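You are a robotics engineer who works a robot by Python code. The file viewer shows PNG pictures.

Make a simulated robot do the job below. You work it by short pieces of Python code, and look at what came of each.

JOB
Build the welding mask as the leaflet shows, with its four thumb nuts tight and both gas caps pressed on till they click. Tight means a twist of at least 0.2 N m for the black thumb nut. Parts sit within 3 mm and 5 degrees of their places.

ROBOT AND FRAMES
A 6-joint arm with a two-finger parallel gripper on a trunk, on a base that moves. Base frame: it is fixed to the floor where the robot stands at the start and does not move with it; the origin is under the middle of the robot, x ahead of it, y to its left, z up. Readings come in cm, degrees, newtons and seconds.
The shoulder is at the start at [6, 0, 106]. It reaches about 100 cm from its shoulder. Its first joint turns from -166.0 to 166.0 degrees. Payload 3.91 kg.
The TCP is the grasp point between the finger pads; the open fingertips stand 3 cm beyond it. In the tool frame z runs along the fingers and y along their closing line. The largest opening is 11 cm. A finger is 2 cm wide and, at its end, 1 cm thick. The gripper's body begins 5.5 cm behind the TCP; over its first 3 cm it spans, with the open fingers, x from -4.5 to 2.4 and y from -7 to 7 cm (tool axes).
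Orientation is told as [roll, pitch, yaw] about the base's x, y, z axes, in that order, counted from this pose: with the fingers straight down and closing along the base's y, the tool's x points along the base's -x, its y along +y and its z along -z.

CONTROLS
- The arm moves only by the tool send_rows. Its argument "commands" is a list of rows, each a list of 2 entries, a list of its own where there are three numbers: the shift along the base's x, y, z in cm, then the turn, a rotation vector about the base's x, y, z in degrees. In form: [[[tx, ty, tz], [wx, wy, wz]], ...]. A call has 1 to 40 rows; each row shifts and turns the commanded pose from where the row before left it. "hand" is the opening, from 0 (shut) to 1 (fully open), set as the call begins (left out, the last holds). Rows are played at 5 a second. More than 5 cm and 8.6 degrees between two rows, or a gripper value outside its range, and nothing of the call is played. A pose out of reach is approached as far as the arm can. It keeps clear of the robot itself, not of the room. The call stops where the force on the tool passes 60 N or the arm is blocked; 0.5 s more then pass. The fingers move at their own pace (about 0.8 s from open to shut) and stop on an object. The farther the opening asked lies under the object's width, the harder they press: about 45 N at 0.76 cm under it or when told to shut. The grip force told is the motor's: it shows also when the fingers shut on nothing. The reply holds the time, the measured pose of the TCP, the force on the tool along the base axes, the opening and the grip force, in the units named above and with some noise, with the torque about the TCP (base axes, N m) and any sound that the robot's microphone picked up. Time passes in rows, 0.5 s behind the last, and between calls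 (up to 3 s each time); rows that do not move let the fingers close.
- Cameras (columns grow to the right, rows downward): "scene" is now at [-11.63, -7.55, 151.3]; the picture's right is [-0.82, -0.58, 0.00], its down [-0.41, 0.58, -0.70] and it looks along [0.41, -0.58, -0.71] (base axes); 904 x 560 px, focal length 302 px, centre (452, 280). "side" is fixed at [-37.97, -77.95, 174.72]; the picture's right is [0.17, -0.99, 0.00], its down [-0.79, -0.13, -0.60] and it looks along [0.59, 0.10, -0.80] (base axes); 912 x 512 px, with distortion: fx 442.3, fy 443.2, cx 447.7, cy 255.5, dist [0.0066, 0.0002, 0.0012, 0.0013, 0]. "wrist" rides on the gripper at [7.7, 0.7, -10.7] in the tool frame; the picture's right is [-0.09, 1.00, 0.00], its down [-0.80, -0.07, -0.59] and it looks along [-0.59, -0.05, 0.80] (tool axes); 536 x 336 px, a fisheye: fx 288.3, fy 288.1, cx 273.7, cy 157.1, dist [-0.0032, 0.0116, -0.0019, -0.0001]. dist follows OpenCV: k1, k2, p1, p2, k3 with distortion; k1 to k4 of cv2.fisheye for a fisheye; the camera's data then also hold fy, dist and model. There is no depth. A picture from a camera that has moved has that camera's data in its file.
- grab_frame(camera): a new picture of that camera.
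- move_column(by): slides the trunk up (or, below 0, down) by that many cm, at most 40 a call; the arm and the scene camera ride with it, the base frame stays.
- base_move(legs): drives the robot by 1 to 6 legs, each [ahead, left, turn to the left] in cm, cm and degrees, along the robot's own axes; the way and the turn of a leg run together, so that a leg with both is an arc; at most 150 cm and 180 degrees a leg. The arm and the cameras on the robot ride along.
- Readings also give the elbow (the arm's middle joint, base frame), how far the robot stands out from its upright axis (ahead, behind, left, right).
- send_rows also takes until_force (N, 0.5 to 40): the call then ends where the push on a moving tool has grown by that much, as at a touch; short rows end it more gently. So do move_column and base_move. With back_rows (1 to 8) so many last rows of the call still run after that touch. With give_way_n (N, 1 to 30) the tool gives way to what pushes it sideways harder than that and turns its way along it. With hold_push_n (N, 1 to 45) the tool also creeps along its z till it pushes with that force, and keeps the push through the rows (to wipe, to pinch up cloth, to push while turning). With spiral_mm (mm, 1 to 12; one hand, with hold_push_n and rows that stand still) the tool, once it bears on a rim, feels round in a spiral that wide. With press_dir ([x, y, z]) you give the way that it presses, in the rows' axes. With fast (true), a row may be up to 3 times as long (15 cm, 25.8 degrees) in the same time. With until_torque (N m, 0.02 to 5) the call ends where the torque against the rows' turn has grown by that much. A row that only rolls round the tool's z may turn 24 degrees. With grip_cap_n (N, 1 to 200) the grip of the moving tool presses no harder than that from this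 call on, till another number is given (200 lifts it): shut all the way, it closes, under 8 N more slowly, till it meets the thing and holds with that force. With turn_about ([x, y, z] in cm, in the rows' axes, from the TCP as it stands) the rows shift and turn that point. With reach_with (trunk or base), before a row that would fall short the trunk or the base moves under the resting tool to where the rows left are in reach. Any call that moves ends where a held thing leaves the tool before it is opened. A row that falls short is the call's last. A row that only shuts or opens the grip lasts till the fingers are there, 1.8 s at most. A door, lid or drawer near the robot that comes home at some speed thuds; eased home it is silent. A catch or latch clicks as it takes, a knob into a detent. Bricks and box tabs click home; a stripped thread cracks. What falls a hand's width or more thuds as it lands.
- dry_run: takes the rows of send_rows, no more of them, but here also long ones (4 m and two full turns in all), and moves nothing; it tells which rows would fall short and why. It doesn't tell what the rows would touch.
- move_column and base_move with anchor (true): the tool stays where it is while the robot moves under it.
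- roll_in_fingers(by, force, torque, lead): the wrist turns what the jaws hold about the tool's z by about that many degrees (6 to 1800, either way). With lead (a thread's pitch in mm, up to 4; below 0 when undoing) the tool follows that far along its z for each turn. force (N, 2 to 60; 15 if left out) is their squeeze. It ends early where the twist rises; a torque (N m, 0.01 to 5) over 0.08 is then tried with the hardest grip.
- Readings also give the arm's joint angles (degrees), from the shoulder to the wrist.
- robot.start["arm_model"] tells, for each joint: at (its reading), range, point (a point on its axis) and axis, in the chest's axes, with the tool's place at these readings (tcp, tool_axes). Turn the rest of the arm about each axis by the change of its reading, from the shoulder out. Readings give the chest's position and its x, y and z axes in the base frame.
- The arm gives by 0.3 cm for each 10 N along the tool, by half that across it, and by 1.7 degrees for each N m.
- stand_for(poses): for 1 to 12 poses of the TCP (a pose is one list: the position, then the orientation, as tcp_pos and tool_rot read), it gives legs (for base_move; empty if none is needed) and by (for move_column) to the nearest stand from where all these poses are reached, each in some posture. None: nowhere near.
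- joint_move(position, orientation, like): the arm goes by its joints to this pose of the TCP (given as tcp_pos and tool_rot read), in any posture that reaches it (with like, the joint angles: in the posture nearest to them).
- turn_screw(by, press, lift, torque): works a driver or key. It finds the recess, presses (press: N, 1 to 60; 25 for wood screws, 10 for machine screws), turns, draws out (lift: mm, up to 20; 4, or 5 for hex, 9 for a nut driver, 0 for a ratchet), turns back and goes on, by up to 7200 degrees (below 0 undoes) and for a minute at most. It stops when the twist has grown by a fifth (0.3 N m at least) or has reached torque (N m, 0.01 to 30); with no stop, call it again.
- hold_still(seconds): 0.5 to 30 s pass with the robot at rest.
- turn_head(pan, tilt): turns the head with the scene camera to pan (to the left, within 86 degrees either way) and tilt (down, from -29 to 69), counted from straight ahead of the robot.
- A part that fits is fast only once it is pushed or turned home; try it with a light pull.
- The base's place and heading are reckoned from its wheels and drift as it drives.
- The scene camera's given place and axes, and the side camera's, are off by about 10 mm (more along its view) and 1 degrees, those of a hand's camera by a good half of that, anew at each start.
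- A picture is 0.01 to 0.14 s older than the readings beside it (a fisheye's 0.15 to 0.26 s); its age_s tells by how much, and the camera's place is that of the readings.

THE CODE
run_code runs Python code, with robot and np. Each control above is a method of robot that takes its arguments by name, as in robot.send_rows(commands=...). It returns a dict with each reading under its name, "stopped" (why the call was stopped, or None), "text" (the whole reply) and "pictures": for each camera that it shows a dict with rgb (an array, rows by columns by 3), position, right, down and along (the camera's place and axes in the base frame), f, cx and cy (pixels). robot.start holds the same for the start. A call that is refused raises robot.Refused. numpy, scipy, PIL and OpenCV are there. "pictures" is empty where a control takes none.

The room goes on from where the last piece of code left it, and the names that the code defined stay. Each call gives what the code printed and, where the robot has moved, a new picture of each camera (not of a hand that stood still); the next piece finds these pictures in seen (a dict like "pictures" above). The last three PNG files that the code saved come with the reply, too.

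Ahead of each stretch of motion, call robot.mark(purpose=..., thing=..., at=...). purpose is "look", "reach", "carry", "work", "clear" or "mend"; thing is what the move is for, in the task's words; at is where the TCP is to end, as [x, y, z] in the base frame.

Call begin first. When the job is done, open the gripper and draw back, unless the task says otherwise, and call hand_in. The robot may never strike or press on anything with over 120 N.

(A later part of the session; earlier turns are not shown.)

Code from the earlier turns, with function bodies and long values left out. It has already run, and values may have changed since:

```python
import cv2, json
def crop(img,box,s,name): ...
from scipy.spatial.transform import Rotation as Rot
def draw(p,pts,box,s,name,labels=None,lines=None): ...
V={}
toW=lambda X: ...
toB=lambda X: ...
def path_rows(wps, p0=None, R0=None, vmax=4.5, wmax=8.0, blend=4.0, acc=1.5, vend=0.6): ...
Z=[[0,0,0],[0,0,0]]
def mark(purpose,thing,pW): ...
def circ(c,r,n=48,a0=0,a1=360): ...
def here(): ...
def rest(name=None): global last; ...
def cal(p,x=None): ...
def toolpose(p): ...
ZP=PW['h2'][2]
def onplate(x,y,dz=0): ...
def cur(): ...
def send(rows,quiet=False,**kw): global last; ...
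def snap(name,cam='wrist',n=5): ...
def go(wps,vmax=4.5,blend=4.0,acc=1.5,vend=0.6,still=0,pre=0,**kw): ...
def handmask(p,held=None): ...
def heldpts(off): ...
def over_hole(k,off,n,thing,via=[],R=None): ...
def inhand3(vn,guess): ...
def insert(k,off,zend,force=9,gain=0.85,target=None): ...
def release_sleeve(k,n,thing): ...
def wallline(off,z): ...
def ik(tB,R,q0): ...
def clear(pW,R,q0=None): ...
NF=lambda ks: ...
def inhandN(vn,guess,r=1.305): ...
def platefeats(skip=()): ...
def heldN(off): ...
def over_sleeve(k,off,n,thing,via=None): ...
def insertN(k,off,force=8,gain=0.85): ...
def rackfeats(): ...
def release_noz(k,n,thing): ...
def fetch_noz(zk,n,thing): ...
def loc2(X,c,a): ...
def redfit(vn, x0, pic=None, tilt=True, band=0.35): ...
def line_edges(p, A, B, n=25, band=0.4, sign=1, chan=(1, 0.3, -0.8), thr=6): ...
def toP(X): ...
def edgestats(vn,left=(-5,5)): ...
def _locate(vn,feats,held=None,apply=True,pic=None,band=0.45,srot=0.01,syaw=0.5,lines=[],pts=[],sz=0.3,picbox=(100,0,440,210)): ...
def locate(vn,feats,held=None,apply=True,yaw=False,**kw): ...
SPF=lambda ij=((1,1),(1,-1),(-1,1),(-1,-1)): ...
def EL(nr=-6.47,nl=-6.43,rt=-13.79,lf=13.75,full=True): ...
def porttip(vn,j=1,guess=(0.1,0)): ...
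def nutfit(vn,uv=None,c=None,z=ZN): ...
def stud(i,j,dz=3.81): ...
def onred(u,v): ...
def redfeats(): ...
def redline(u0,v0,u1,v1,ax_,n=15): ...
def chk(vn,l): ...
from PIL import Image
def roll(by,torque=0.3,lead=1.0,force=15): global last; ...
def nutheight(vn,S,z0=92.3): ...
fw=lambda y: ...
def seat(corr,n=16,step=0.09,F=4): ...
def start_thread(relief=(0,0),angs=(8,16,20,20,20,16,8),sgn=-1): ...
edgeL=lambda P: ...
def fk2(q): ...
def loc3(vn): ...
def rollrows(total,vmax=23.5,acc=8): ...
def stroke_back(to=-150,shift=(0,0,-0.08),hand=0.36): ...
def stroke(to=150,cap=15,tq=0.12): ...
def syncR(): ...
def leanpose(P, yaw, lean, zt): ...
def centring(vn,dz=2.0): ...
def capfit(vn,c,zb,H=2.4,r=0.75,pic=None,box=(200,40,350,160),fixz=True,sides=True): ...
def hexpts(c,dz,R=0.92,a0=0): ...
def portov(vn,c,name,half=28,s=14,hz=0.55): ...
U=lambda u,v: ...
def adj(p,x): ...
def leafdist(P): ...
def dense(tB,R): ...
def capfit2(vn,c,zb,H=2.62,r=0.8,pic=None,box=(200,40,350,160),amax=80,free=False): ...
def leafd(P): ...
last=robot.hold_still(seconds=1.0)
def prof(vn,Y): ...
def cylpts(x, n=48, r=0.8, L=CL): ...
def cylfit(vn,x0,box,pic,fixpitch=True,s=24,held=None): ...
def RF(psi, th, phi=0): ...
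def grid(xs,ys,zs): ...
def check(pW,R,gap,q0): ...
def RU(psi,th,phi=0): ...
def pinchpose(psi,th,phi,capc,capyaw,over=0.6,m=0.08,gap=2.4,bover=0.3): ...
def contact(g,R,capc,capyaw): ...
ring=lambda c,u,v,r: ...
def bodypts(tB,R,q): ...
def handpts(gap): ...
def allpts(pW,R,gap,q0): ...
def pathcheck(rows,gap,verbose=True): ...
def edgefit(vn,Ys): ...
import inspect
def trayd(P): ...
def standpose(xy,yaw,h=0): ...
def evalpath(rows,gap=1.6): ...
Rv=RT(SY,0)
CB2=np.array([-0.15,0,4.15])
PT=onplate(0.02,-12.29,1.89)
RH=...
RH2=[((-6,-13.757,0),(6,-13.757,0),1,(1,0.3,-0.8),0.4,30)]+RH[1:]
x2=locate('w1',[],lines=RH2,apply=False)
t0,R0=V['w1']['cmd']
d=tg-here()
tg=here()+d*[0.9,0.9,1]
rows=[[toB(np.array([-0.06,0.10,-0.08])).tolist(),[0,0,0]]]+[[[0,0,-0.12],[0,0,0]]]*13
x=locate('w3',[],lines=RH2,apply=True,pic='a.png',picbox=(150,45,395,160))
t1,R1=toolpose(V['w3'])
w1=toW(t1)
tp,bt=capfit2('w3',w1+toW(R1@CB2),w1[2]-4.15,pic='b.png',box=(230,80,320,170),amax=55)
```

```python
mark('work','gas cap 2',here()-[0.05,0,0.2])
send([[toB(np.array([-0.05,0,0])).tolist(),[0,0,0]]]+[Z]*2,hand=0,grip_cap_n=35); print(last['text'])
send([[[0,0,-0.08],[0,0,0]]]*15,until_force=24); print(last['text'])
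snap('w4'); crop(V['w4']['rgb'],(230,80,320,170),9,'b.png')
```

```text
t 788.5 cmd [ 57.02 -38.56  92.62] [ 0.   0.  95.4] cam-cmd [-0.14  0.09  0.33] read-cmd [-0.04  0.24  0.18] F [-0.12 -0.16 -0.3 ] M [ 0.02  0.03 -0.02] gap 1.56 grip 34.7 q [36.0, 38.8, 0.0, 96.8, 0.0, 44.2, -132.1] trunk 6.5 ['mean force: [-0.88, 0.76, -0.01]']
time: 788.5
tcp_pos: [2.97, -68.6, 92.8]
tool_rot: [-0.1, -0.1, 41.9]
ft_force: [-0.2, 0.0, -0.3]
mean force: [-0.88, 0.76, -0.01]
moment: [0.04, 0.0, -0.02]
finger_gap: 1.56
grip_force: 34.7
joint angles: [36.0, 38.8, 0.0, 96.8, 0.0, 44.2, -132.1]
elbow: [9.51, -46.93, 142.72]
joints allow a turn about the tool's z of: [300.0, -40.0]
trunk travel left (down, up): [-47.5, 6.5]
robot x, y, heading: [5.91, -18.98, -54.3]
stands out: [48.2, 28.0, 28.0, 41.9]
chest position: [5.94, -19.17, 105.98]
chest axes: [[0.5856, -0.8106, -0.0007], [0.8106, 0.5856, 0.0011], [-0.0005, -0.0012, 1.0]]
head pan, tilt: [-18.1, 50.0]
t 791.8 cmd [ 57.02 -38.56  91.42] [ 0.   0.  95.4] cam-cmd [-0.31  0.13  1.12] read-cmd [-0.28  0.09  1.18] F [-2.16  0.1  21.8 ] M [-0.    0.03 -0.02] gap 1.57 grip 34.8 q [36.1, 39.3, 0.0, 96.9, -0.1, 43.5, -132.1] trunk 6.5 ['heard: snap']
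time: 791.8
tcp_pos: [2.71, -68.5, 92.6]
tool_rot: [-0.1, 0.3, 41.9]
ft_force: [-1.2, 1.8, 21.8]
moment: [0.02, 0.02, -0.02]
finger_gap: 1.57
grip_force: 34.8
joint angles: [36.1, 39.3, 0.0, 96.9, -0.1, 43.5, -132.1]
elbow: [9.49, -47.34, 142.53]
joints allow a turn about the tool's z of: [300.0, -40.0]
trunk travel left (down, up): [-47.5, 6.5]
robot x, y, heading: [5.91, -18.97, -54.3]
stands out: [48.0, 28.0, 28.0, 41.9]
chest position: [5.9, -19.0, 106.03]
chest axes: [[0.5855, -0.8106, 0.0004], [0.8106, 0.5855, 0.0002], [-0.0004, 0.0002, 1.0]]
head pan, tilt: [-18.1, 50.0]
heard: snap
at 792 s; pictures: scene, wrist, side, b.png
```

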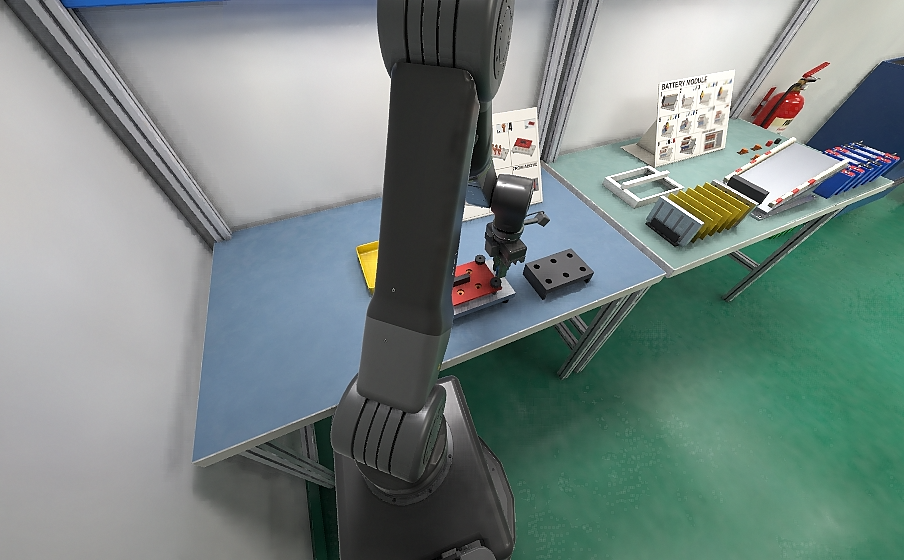

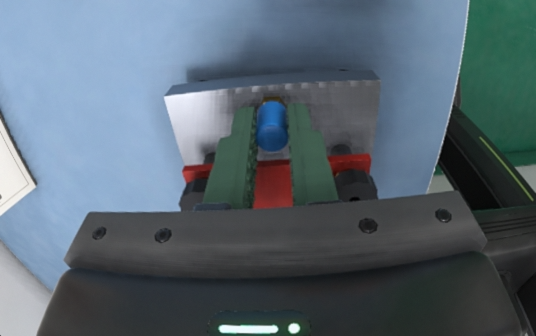

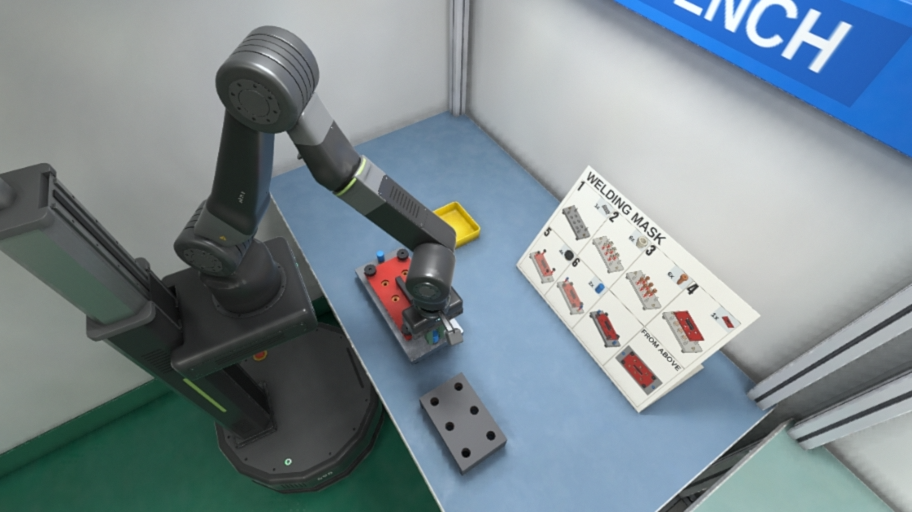

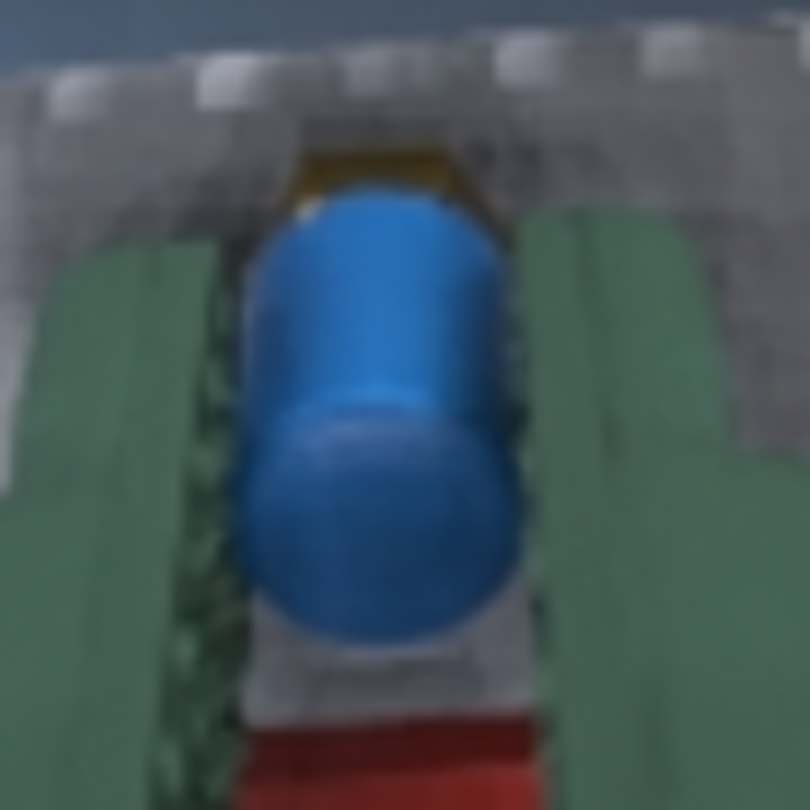

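```python
mark('work','gas cap 2',here()+[0,0,1.1])
send([[[0,0,0.3],[0,0,0]]]*3); print(last['ft_force'])
send([[[0,0,0.05],[0,0,0]]]*8,until_force=3.5); print(last['text'])
rest('w5'); print(last['mean force'],last['tcp_pos']); crop(V['w5']['rgb'],(230,80,320,170),9,'b.png')
```

```text
t 792.7 cmd [ 57.02 -38.56  92.32] [ 0.   0.  95.4] cam-cmd [-0.13  0.22  0.22] read-cmd [-0.27  0.08  0.28] F [-0.81 -1.27  2.2 ] M [-0.   -0.02 -0.02] gap 1.56 grip 34.5 q [36.1, 39.1, 0.0, 97.0, 0.1, 43.6, -132.2] trunk 6.5 []
[-1.5, -0.1, 2.2]
t 794.1 cmd [ 57.02 -38.56  92.32] [ 0.   0.  95.4] cam-cmd [-0.14  0.22  0.22] read-cmd [-0.26  0.08  0.28] F [-1.21 -0.97 -2.1 ] M [-0.03 -0.   -0.03] gap 1.56 grip 34.5 q [36.1, 39.1, 0.0, 97.1, 0.0, 43.6, -132.2] trunk 6.5 ["stopped in row 4: the force on the tool changed by as much as was asked; the commanded pose now lies on the row's line, as far along as the tool got"]
time: 794.1
tcp_pos: [2.71, -68.52, 92.6]
tool_rot: [-0.2, 0.0, 42.0]
ft_force: [-1.5, 0.4, -2.1]
moment: [-0.02, 0.02, -0.03]
finger_gap: 1.56
grip_force: 34.5
joint angles: [36.1, 39.1, 0.0, 97.1, 0.0, 43.6, -132.2]
elbow: [9.53, -47.11, 142.46]
joints allow a turn about the tool's z of: [300.0, -40.0]
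trunk travel left (down, up): [-47.5, 6.5]
robot x, y, heading: [5.91, -18.97, -54.3]
stands out: [48.1, 28.0, 28.0, 41.9]
chest position: [5.91, -19.11, 106.11]
chest axes: [[0.5855, -0.8107, -0.0008], [0.8107, 0.5855, 0.0013], [-0.0006, -0.0014, 1.0]]
head pan, tilt: [-18.1, 50.0]
stopped in row 4: the force on the tool changed by as much as was asked; the commanded pose now lies on the row's line, as far along as the tool got
[-1.64, -0.57, -1.49] [2.71, -68.52, 92.6]
at 795 s; pictures: scene, wrist, side, b.png
```

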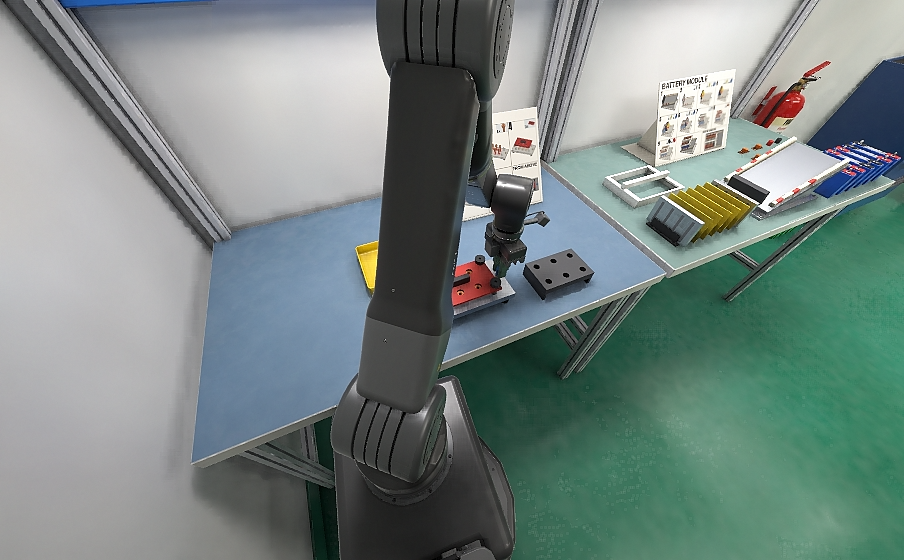

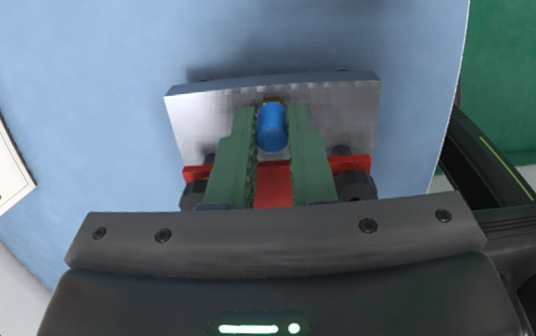

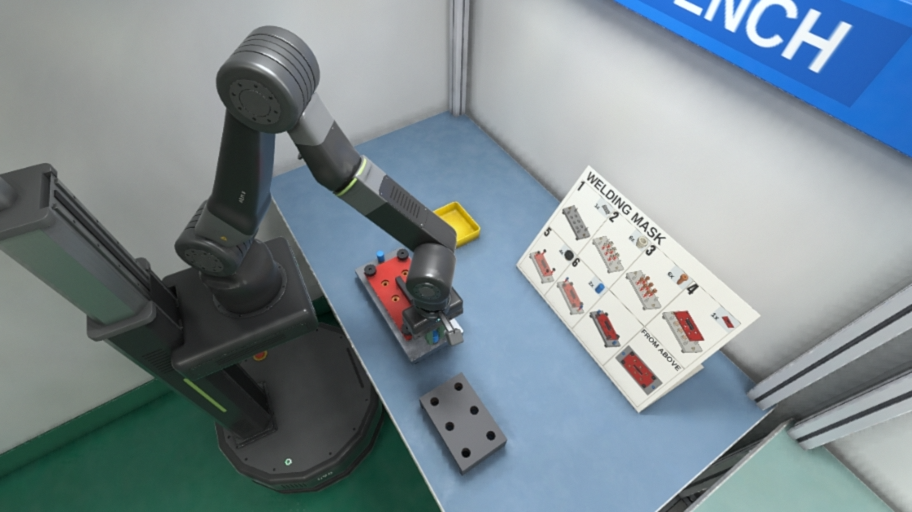

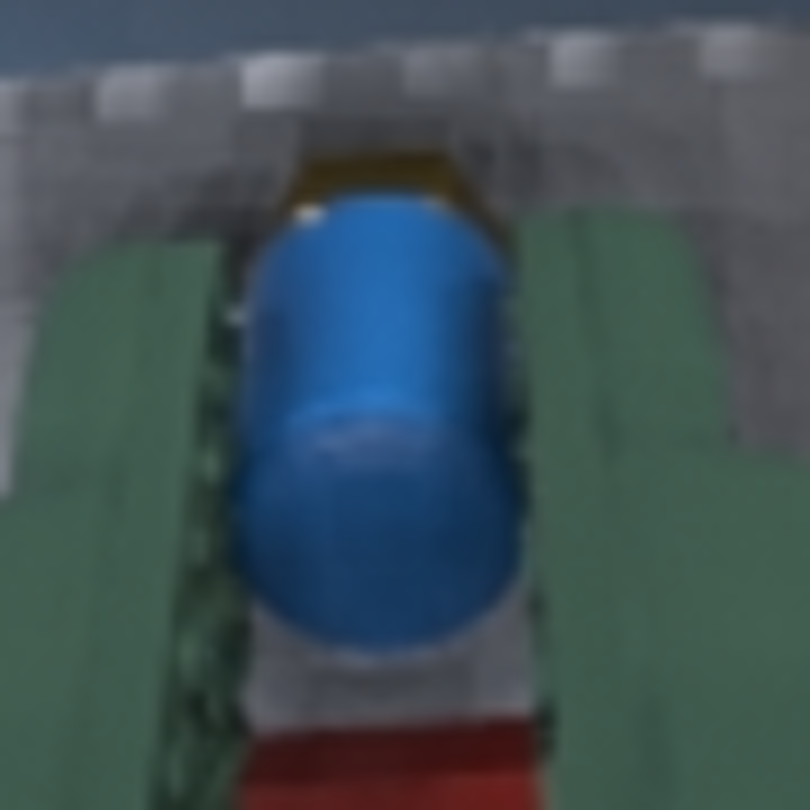

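```python
p0=here(); pe=p0+[-0.2,1.5,18]
mark('clear','gas cap 2',pe)
send([Z]*2,hand=0.27,grip_cap_n=200)
r1=path_rows([(p0+[0,0,6],None),(pe,None)],*cur(),vmax=3.0,blend=2,acc=0.8,vend=0.6)
zc=np.cumsum([r_[0][2] for r_ in r1]); k=int(np.searchsorted(zc,4.5))+1
send(r1[:k],quiet=True); send(r1[k:]+[Z]*2,hand=1.0); rest('f0'); print(last['text'])
Image.fromarray(cv2.resize(V['f0']['rgb'][0:230,150:400],None,fx=4.5,fy=4.5,interpolation=cv2.INTER_CUBIC)).save('a.png')
snap('fd','side'); crop(V['fd']['rgb'],(340,190,520,380),5,'b.png')
snap('fs','scene'); crop(V['fs']['rgb'],(350,90,610,350),4,'c.png')
```

```text
t 795.5 cmd [ 57.02 -38.56  92.32] [ 0.   0.  95.4] cam-cmd [-0.12  0.25  0.26] read-cmd [-0.25  0.12  0.32] F [ 0.  -0.5 -0.3] M [ 0.04 -0.02  0.02] gap 2.94 grip 0.1 q [36.1, 39.1, 0.0, 97.0, 0.0, 43.8, -132.1] trunk 6.5 ['mean force: [-0.83, -0.46, -0.65]']
t 798.4 cmd [ 56.82 -37.06 110.32] [ 0.   0.  95.4] cam-cmd [0.   0.14 0.46] read-cmd [-0.07  0.17  0.24] F [0.28 0.54 0.5 ] M [0.   0.02 0.01] gap 10.96 grip 0.2 q [34.5, 21.6, 0.0, 87.8, 0.1, 70.5, -130.6] trunk 6.5 ['mean force: [-0.15, 0.3, 0.03]']
time: 798.9
tcp_pos: [3.99, -67.59, 110.55]
tool_rot: [-0.1, -0.1, 42.0]
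ft_force: [0.0, 0.3, 0.5]
mean force: [-0.37, 0.11, 0.01]
moment: [-0.03, 0.01, -0.01]
finger_gap: 10.96
grip_force: 0.1
joint angles: [34.6, 21.6, 0.0, 87.8, 0.1, 70.4, -130.6]
elbow: [9.72, -34.9, 147.95]
trunk travel left (down, up): [-47.5, 6.5]
robot x, y, heading: [5.91, -18.97, -54.3]
stands out: [47.2, 28.0, 28.0, 40.4]
chest position: [5.93, -19.06, 106.11]
chest axes: [[0.5855, -0.8107, -0.0005], [0.8107, 0.5855, 0.0008], [-0.0004, -0.0009, 1.0]]
head pan, tilt: [-18.1, 50.0]
at 799 s; pictures: scene, wrist, side, a.png, b.png, c.png
```

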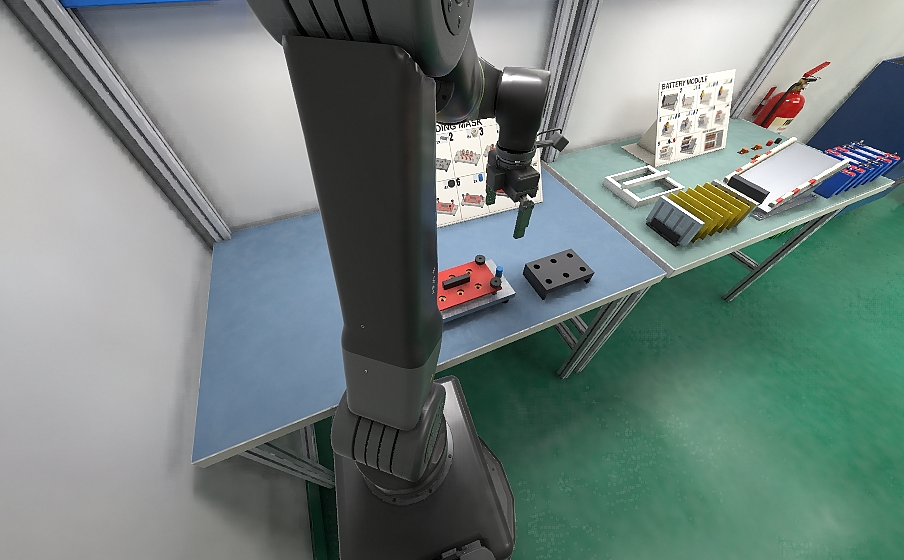

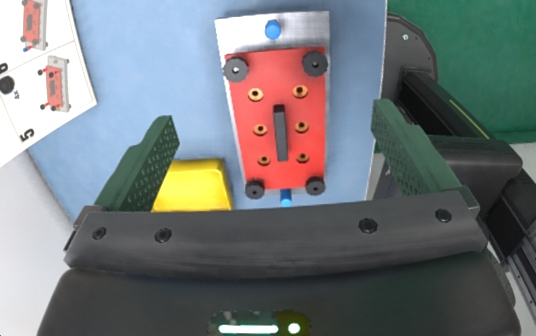

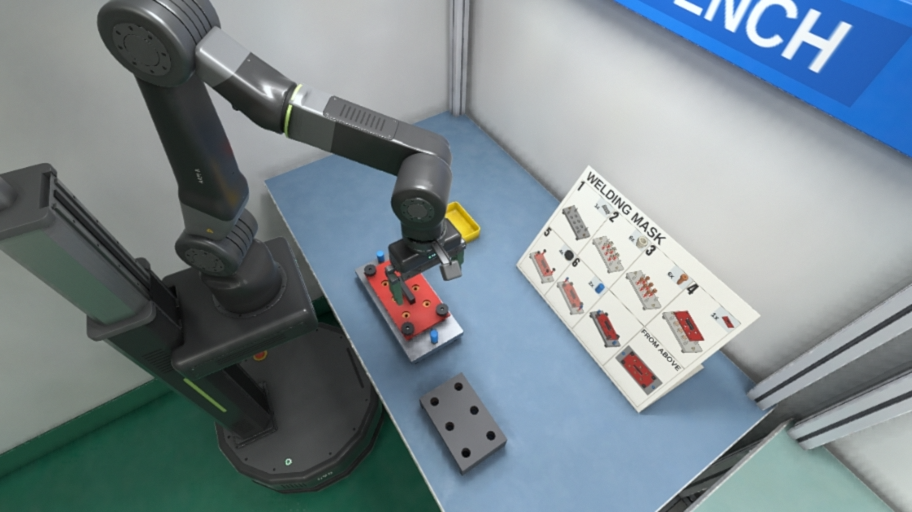

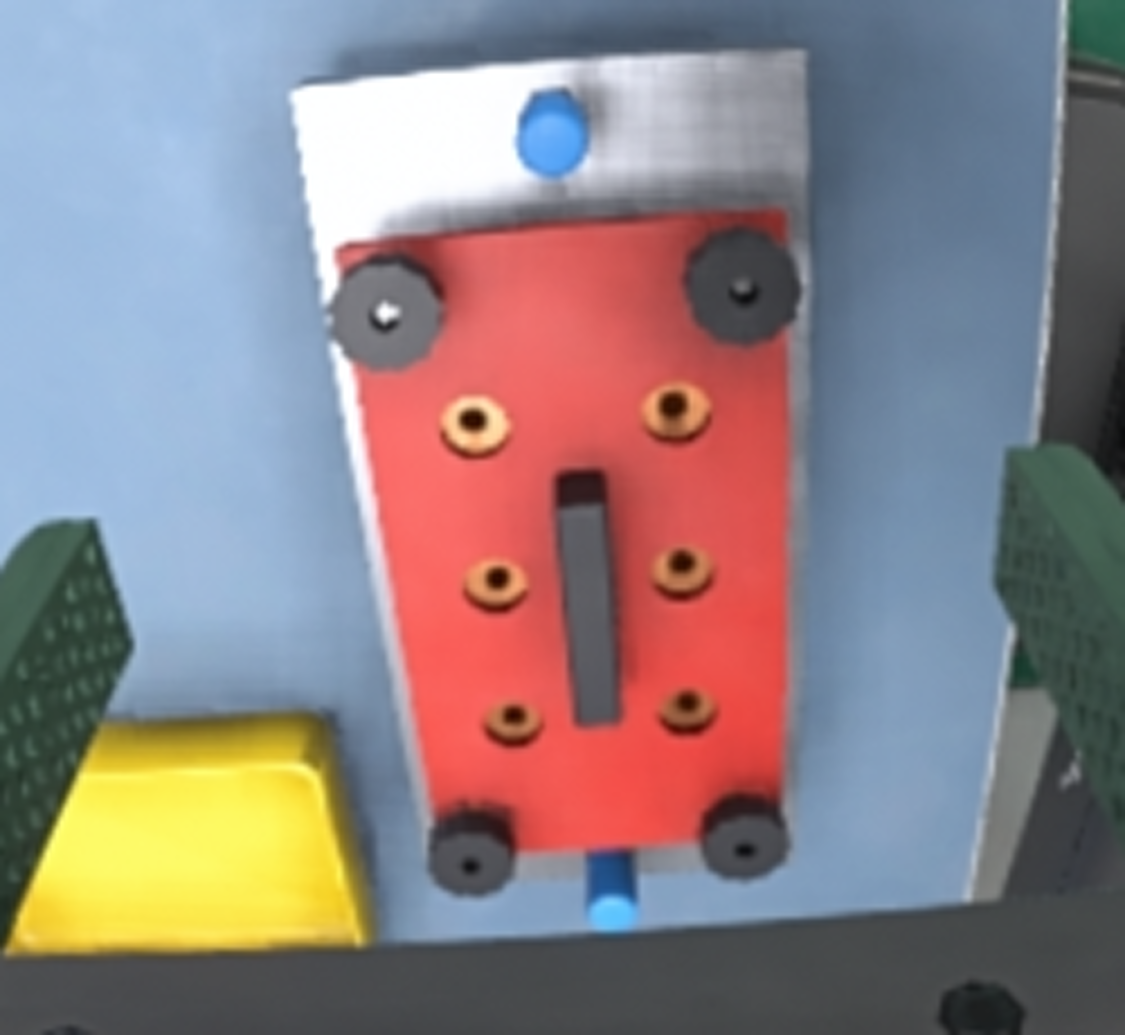

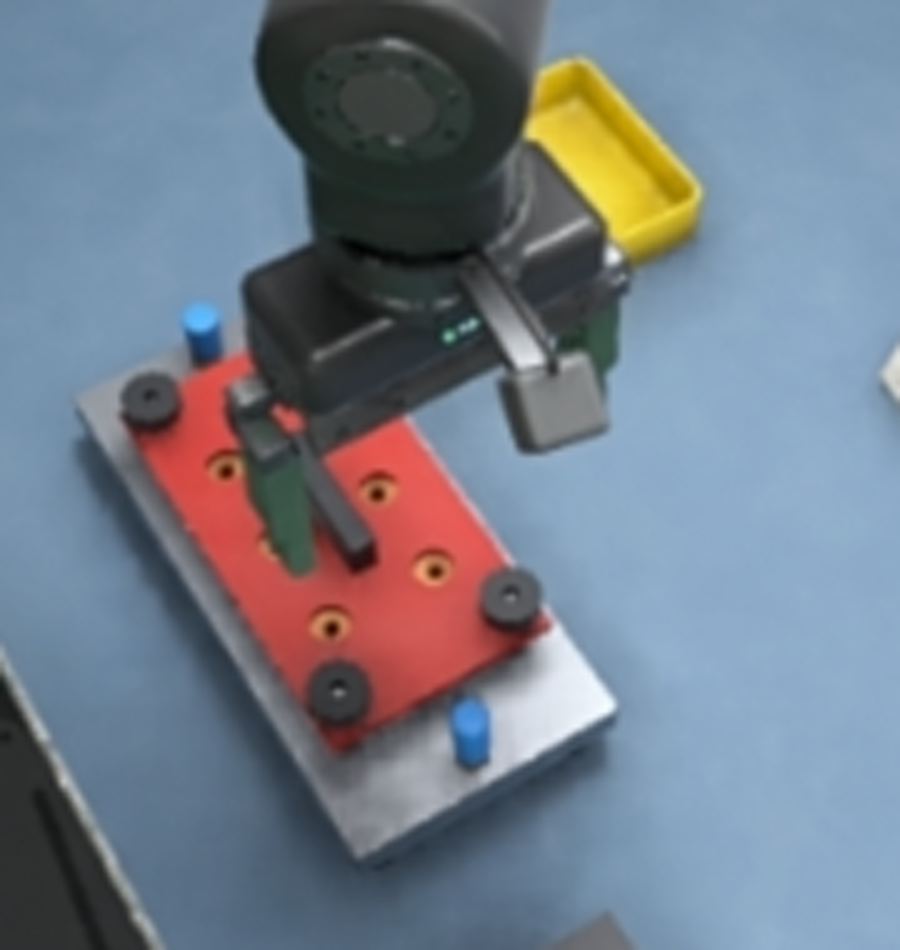

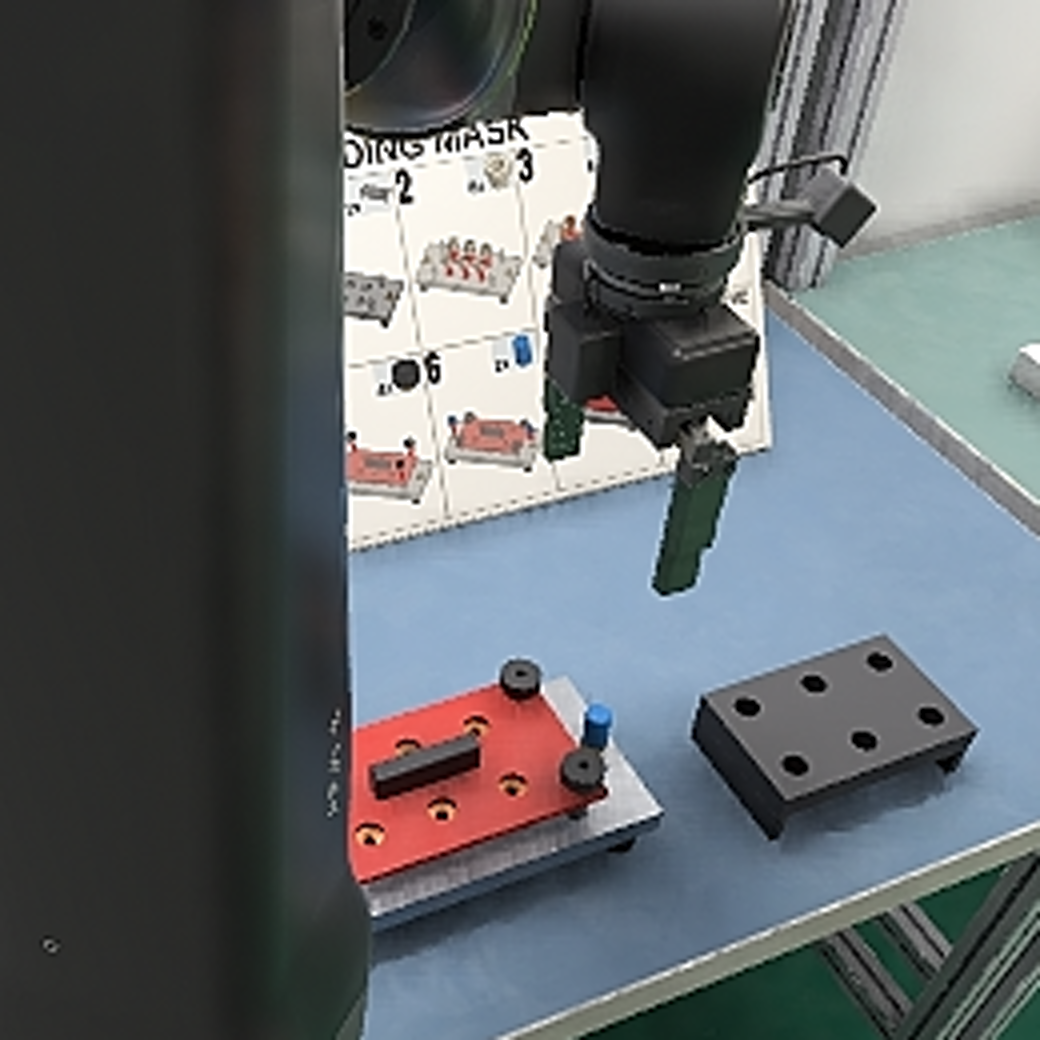

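```python
x=locate('f0',redfeats(),lines=RH2,apply=True)
p=cal(V['f0'])
L=[toB(circ(onplate(0.02,y_,91.0-ZP),0.8)) for y_ in (-12.29,12.29)]
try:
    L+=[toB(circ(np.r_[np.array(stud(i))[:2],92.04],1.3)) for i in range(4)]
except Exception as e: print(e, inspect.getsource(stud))
draw(p,None,(200,0,350,215),5,'a.png',lines=L)
st=robot.start['pictures']['side']['rgb']; now=V['fd']['rgb']
Image.fromarray(np.vstack([st[130:500,320:800],now[130:500,320:800]])).resize((960,1480)).save('b.png')
```

```text
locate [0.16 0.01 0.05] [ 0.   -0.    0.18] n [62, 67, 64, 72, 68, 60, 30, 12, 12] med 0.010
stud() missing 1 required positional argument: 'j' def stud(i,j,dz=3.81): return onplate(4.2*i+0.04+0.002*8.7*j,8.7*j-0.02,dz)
at 799 s; pictures: a.png, b.png
```

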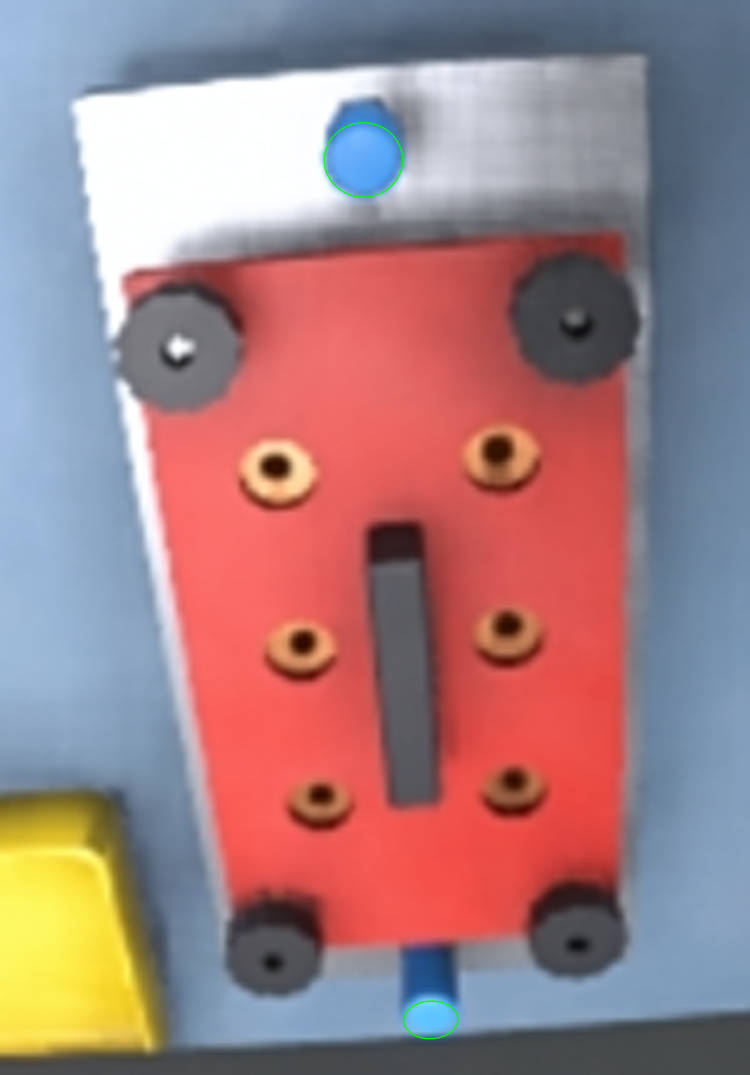

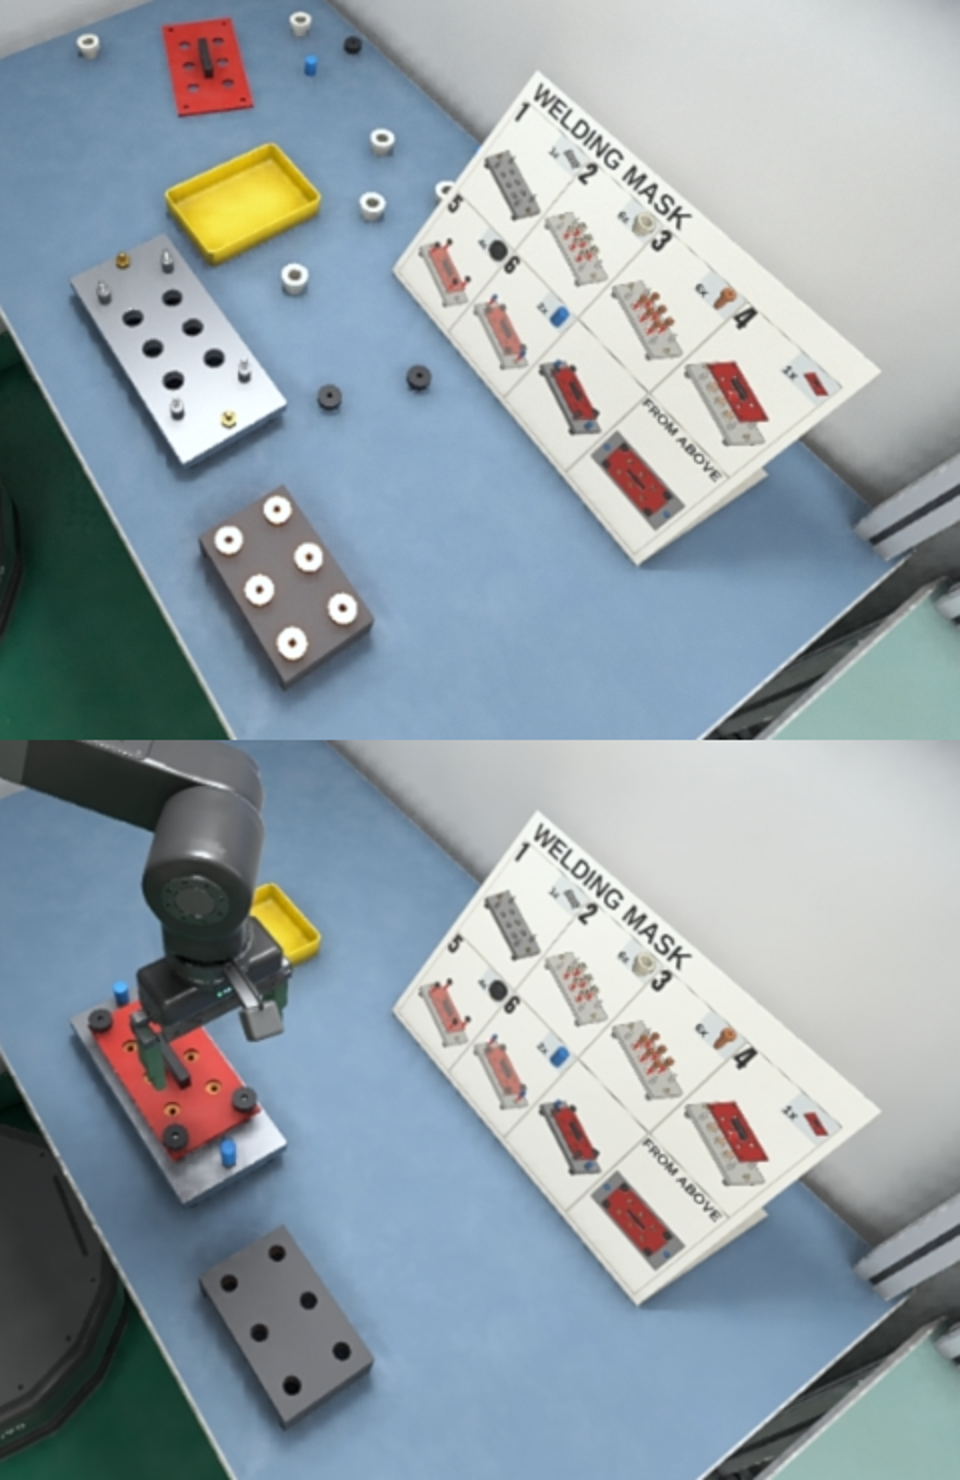

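Request:
hand_in()

```text
Handed in.
```

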